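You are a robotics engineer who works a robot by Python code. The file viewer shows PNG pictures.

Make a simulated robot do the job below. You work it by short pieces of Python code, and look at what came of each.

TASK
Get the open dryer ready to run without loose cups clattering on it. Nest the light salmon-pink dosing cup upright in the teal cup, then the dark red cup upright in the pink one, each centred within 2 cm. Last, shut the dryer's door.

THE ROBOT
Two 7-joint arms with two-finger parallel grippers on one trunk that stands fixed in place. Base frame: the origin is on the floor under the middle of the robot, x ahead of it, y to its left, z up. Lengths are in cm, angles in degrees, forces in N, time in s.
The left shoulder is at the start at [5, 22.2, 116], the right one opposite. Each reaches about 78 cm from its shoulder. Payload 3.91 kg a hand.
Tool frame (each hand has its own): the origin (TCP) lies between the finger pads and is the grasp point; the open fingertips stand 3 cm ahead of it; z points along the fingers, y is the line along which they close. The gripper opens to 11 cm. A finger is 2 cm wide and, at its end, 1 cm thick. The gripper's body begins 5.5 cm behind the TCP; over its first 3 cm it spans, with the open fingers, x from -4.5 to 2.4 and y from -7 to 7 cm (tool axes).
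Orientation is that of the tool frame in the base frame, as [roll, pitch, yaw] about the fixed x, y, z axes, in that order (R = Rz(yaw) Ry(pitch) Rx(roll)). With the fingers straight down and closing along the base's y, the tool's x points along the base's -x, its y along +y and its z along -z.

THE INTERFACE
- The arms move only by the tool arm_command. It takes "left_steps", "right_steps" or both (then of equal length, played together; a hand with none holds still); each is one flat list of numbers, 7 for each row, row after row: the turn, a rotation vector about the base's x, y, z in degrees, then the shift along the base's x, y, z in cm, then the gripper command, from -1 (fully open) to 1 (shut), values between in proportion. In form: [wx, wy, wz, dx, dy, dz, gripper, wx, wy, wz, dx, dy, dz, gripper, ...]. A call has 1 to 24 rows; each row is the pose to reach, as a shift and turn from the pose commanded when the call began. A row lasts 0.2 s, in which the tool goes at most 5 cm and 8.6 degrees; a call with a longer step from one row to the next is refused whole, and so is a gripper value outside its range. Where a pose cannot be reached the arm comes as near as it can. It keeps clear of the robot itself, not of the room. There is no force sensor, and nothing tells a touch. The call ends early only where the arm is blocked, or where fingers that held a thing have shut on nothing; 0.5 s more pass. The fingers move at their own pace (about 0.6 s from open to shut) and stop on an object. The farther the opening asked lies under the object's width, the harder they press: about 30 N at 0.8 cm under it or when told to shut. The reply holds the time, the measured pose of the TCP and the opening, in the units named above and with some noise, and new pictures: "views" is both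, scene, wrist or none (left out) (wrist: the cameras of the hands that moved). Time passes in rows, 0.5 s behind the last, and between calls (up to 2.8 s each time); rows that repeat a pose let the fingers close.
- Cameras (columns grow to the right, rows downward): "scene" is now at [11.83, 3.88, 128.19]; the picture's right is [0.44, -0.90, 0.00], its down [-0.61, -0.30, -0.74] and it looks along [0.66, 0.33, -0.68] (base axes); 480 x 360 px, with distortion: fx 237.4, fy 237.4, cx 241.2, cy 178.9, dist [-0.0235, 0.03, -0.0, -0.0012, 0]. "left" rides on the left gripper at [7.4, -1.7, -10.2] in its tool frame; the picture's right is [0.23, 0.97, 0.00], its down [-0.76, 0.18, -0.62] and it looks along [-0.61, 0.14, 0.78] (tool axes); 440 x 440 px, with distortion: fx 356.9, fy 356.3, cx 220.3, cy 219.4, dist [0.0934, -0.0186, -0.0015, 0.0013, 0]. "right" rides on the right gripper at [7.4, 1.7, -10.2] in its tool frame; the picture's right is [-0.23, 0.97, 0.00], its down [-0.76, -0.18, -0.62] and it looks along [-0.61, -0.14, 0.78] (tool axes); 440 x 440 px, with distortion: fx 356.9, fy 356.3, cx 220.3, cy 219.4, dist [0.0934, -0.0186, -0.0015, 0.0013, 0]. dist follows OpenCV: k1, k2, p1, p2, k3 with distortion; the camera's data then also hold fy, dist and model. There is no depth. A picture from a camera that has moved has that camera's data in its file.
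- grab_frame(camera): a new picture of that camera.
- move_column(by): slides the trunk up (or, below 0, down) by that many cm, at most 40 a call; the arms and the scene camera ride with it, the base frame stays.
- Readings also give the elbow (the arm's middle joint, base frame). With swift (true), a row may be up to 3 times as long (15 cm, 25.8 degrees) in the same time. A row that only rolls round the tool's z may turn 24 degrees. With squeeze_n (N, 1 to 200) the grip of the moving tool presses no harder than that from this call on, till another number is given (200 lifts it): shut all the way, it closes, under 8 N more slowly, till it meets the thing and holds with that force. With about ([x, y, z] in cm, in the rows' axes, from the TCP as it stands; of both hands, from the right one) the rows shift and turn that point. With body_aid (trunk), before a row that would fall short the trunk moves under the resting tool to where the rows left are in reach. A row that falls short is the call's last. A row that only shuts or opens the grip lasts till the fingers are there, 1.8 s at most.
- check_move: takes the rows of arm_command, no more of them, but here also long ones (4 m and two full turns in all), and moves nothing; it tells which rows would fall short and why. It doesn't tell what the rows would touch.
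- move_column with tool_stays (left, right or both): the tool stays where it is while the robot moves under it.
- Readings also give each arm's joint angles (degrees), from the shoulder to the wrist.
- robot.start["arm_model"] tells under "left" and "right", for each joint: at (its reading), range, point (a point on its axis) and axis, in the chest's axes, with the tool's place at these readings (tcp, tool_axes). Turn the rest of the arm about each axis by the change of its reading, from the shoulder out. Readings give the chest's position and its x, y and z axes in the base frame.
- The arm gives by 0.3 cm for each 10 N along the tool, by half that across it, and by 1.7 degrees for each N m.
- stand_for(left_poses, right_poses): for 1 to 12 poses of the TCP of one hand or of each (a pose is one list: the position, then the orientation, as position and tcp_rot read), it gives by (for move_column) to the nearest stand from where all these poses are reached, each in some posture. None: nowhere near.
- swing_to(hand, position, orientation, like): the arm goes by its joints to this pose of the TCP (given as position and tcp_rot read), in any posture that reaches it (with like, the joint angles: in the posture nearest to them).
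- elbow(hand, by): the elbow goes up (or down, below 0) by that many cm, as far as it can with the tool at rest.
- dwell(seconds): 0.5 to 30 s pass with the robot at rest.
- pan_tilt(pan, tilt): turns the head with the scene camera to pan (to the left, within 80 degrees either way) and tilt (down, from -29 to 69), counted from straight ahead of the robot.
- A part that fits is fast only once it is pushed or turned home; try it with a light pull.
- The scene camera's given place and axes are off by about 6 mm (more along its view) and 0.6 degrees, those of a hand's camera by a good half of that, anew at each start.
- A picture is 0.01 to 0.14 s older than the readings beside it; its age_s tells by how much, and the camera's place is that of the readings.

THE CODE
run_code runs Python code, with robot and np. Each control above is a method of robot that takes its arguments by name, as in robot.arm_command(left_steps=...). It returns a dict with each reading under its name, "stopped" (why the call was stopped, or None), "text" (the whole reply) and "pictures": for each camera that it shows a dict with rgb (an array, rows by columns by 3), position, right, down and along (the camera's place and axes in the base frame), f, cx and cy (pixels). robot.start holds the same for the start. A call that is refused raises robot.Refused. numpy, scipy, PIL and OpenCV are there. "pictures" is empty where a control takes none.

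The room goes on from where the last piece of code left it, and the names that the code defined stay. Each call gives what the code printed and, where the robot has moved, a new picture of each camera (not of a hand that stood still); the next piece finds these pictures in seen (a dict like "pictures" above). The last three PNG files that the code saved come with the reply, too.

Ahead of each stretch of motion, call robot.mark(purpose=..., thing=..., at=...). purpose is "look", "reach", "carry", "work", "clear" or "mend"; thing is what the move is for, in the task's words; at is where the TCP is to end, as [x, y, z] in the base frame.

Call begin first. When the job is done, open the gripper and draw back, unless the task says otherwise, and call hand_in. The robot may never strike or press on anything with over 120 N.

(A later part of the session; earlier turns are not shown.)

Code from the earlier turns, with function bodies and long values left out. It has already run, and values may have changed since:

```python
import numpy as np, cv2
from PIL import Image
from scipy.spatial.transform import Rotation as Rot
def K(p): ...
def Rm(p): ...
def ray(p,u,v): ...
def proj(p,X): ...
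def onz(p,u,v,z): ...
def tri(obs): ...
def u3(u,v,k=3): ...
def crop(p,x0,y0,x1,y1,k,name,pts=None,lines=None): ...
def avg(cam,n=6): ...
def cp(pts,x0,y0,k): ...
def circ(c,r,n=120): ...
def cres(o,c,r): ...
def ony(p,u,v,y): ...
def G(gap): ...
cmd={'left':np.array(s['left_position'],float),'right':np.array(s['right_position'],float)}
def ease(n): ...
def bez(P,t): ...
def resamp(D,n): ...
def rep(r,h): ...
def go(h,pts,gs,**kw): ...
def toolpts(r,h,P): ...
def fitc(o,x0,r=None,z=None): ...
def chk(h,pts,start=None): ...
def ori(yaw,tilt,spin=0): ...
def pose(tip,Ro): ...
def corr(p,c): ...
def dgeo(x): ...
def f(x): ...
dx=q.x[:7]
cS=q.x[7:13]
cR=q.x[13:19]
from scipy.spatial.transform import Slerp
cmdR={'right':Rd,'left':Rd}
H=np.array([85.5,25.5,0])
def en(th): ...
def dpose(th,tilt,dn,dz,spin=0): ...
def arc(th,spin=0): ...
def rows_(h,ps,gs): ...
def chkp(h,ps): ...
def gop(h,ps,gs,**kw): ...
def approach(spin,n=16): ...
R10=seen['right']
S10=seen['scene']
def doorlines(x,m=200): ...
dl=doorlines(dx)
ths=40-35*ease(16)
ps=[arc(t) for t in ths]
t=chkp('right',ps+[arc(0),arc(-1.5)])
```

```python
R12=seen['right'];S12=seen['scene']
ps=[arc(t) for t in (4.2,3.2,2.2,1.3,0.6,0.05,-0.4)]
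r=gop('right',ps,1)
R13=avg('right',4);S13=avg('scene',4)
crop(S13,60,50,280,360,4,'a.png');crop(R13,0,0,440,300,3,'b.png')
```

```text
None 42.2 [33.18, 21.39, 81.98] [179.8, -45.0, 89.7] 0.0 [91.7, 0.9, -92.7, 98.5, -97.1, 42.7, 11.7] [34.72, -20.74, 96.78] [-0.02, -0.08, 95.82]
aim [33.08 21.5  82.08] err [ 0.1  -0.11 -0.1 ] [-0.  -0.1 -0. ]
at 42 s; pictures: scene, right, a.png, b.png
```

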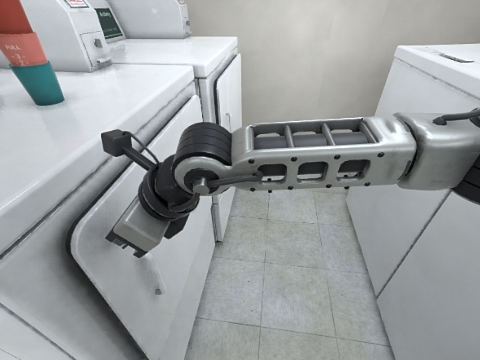

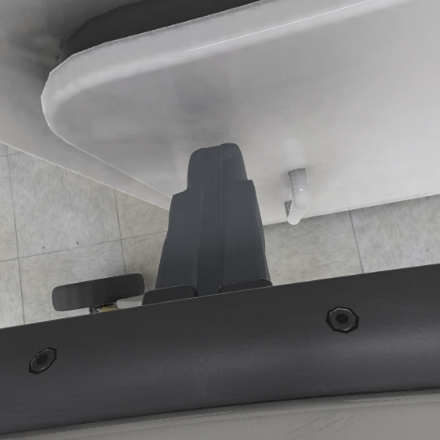

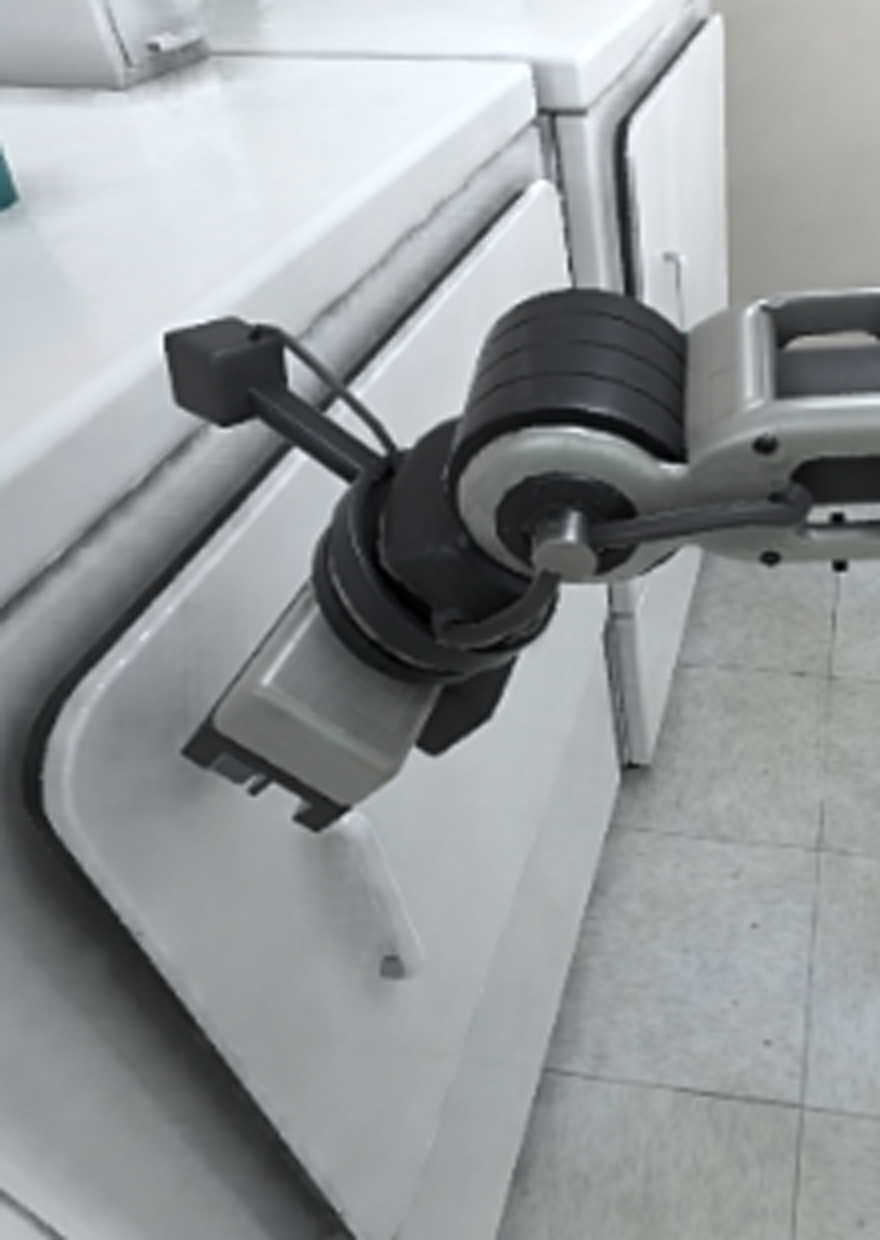

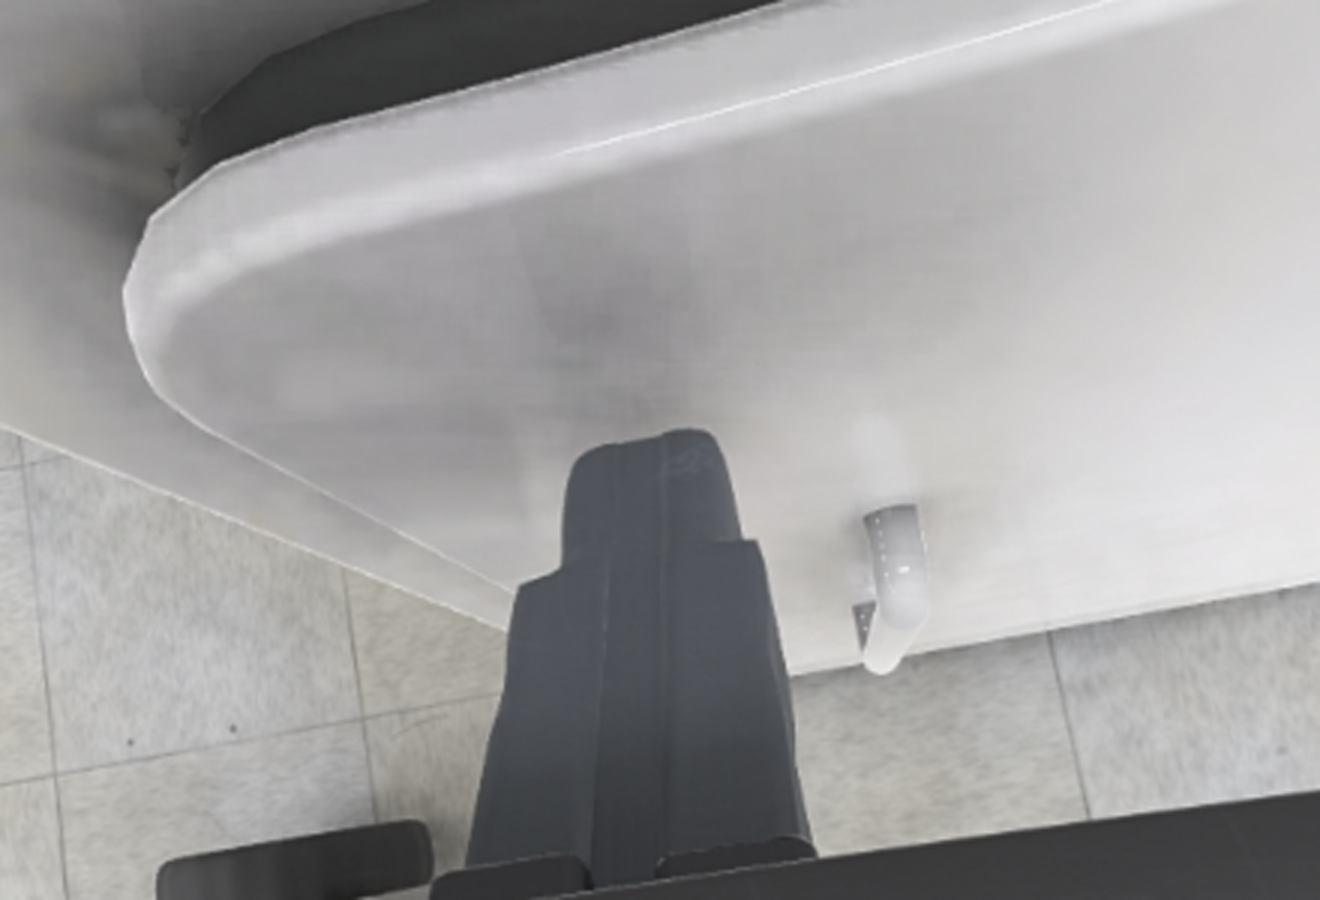

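```python
def edge_y(p):
    g=cv2.GaussianBlur(p['rgb'].astype(float).mean(2),(0,0),1);out=[]
    for u in (120,150,180,210):
        col=g[:140,u];d=np.diff(col);v=int(np.argmax(d));w=d[max(v-2,0):v+3];vv=(np.arange(max(v-2,0),v+3)@w)/w.sum()+.5
        out.append(onz(corr(p,cR),u,vv,85.2))
    return np.array(out)
for p,th in ((R12,5),(R13,-0.4)):
    X=edge_y(p);e,n=en(th);print(X.round(2),((X-H)@n).round(2))
```

```text
[[31.84 20.68 85.2 ]
 [32.71 20.77 85.2 ]
 [33.56 20.85 85.2 ]
 [34.39 20.93 85.2 ]] [0.12 0.11 0.11 0.1 ]
[[31.58 26.2  85.2 ]
 [32.45 26.2  85.2 ]
 [33.31 26.2  85.2 ]
 [34.15 26.2  85.2 ]] [-0.33 -0.33 -0.33 -0.34]
at 42 s; pictures: none, as the robot has not moved
```

```python
c=cmd['right'].copy();Ro=cmdR['right']
robot.mark(purpose='work',thing="dryer's door",at=[float(x) for x in (c+[0,1.3,0]).round(1)])
r=gop('right',[(c+[0,d,0],Ro) for d in (0.45,0.85,1.15,1.3)],1)
R14=avg('right',4);print(edge_y(R14).round(2))
```

```text
None 43.1 [33.11, 22.15, 82.01] [179.9, -44.6, 89.6] 0.0 [91.7, -0.6, -92.5, 96.8, -96.7, 43.2, 11.5] [34.64, -20.1, 96.91] [-0.09, -0.07, 95.88]
aim [33.08 22.8  82.08] err [ 0.03 -0.65 -0.07] [-0.4 -0.1 -0.1]
[[31.49 26.14 85.2 ]
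 [32.36 26.14 85.2 ]
 [33.22 26.13 85.2 ]
 [34.06 26.13 85.2 ]]
at 43 s; pictures: scene, right
```

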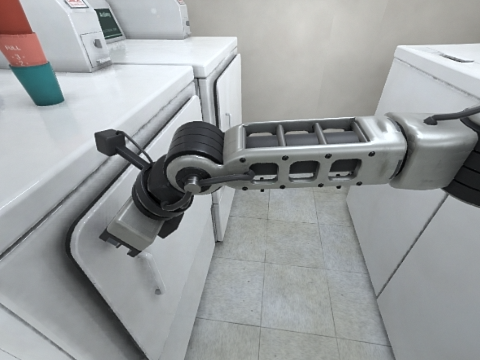

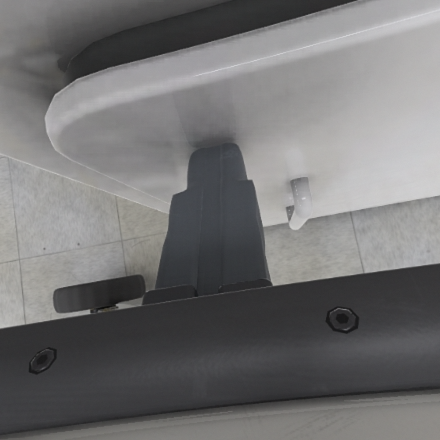

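```python
c=cmd['right'].copy();p1=np.array([35,1,87.]);R1=ori(-75,-25)
sl=Slerp([0,1],Rot.concatenate([cmdR['right'],R1]))
D=[bez([c,c+[0,-10,0],p1],t) for t in np.linspace(0,1,50)]
ps=[(p,sl(min(t,1)**1.5)) for p,t in zip(resamp(D,9),ease(9))]
t=chkp('right',ps)
if 'every row' in t:
    robot.mark(purpose='clear',thing="dryer's door",at=list(p1))
    r=gop('right',ps,[1,1,0.5,0,-0.5,-1,-1,-1,-1])
S15=avg('scene');R15=avg('right')
crop(S15,0,0,300,360,4,'a.png');crop(R15,0,0,440,440,2,'b.png')
Image.fromarray(cv2.resize(np.hstack([S10['rgb'][:120,:100],S15['rgb'][:120,:100]]),None,fx=6,fy=6,interpolation=cv2.INTER_CUBIC)).save('c.png')
```

```text
every row is in reach
None 45.5 [34.99, 0.69, 87.01] [-179.9, -24.9, 105.1] 11.02 [100.2, 29.6, -85.2, 111.3, -68.4, 72.8, -23.3] [31.63, -35.53, 100.83] [-0.05, 0.03, 95.9]
aim [35.  1. 87.] err [-0.01 -0.31  0.01] [-0.1  0.1  0.1]
at 45 s; pictures: scene, right, a.png, b.png, c.png
```

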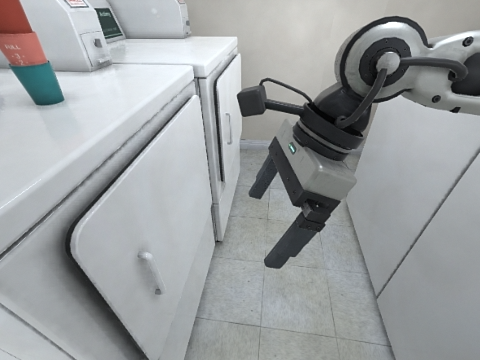

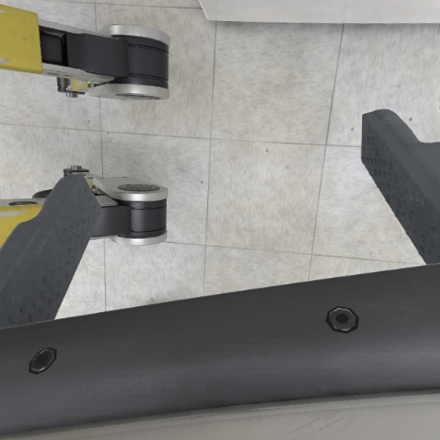

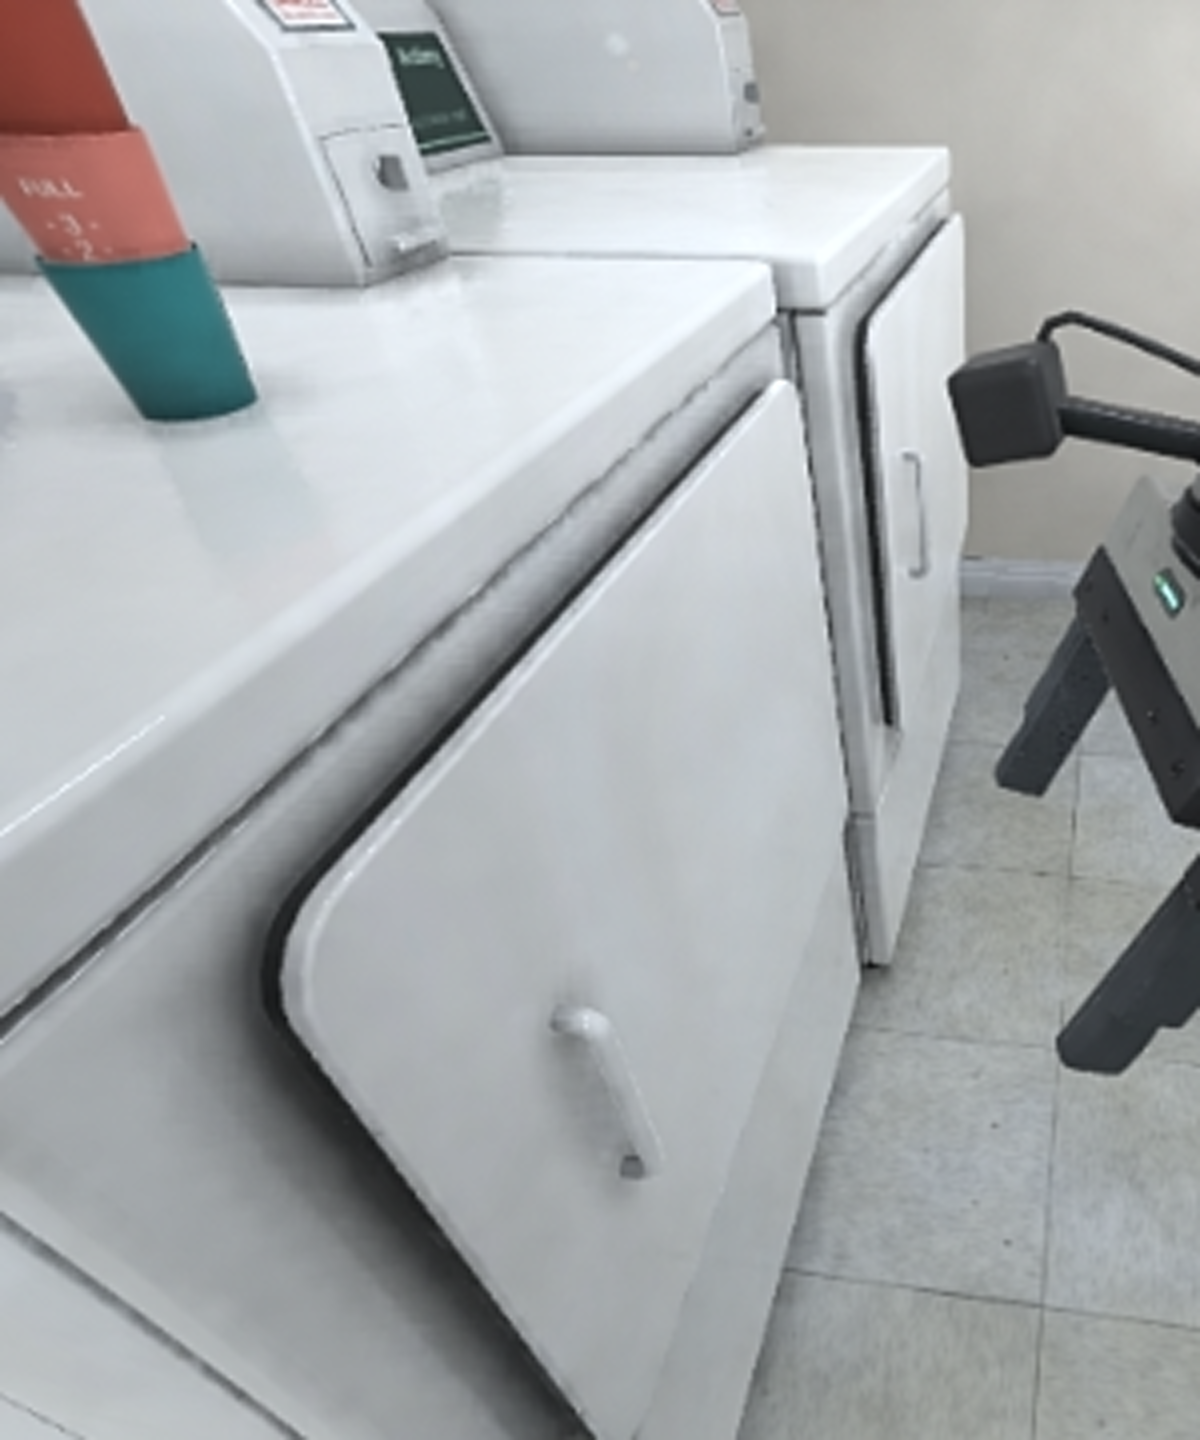

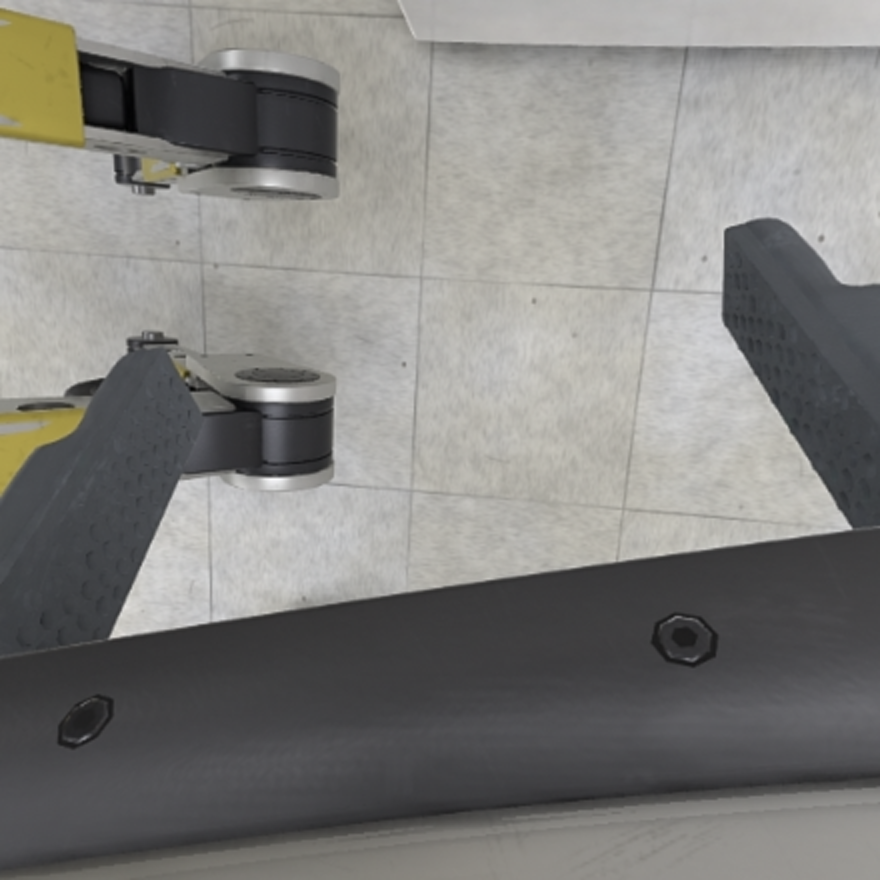

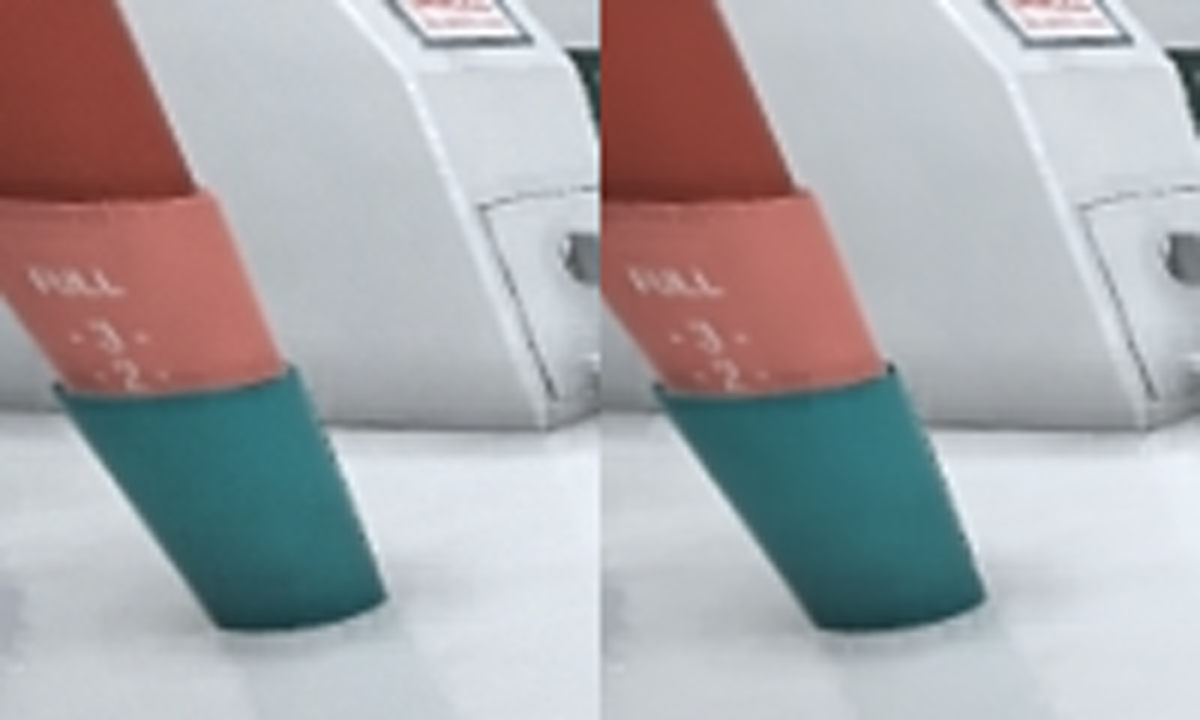

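```python
Sc=corr(S15,cS);g=cv2.GaussianBlur(S15['rgb'].astype(float).mean(2),(0,0),0.7)
A=[];B=[]
for u in range(85,186,5):
    v0=int(np.interp(u,[85,185],[213,104]));col=g[v0-6:v0+7,u];d=np.diff(col);i=int(np.argmax(d));lo=max(i-1,0);w=d[lo:i+2];A.append(onz(Sc,u,v0-6+np.arange(lo,lo+len(w))@w/w.sum()+.5,85.2))
for u in range(5,186,10):
    v0=int(np.interp(u,[0,185],[259,87]));col=g[v0-6:v0+7,u];B.append(onz(Sc,u,v0-6+int(np.argmin(col)),88.3))
for n,X in (('door',np.array(A)),('top seam',np.array(B))):
    k=np.polyfit(X[:,0],X[:,1],1);print(n,np.degrees(np.arctan(k[0])).round(2),X[0].round(1),X[-1].round(1),np.std(np.polyval(k,X[:,0])-X[:,1]).round(2))
print(r['left_position'],r['left_finger_gap'])
```

```text
door -0.14 [32.5 26.  85.2] [75.3 25.9 85.2] 0.03
top seam -0.05 [24.  27.1 88.3] [80.2 27.1 88.3] 0.07
[32.01, 43.92, 99.95] 9.5
at 45 s; pictures: none, as the robot has not moved
```

Request:
hand_in()

```text
Handed in.
```

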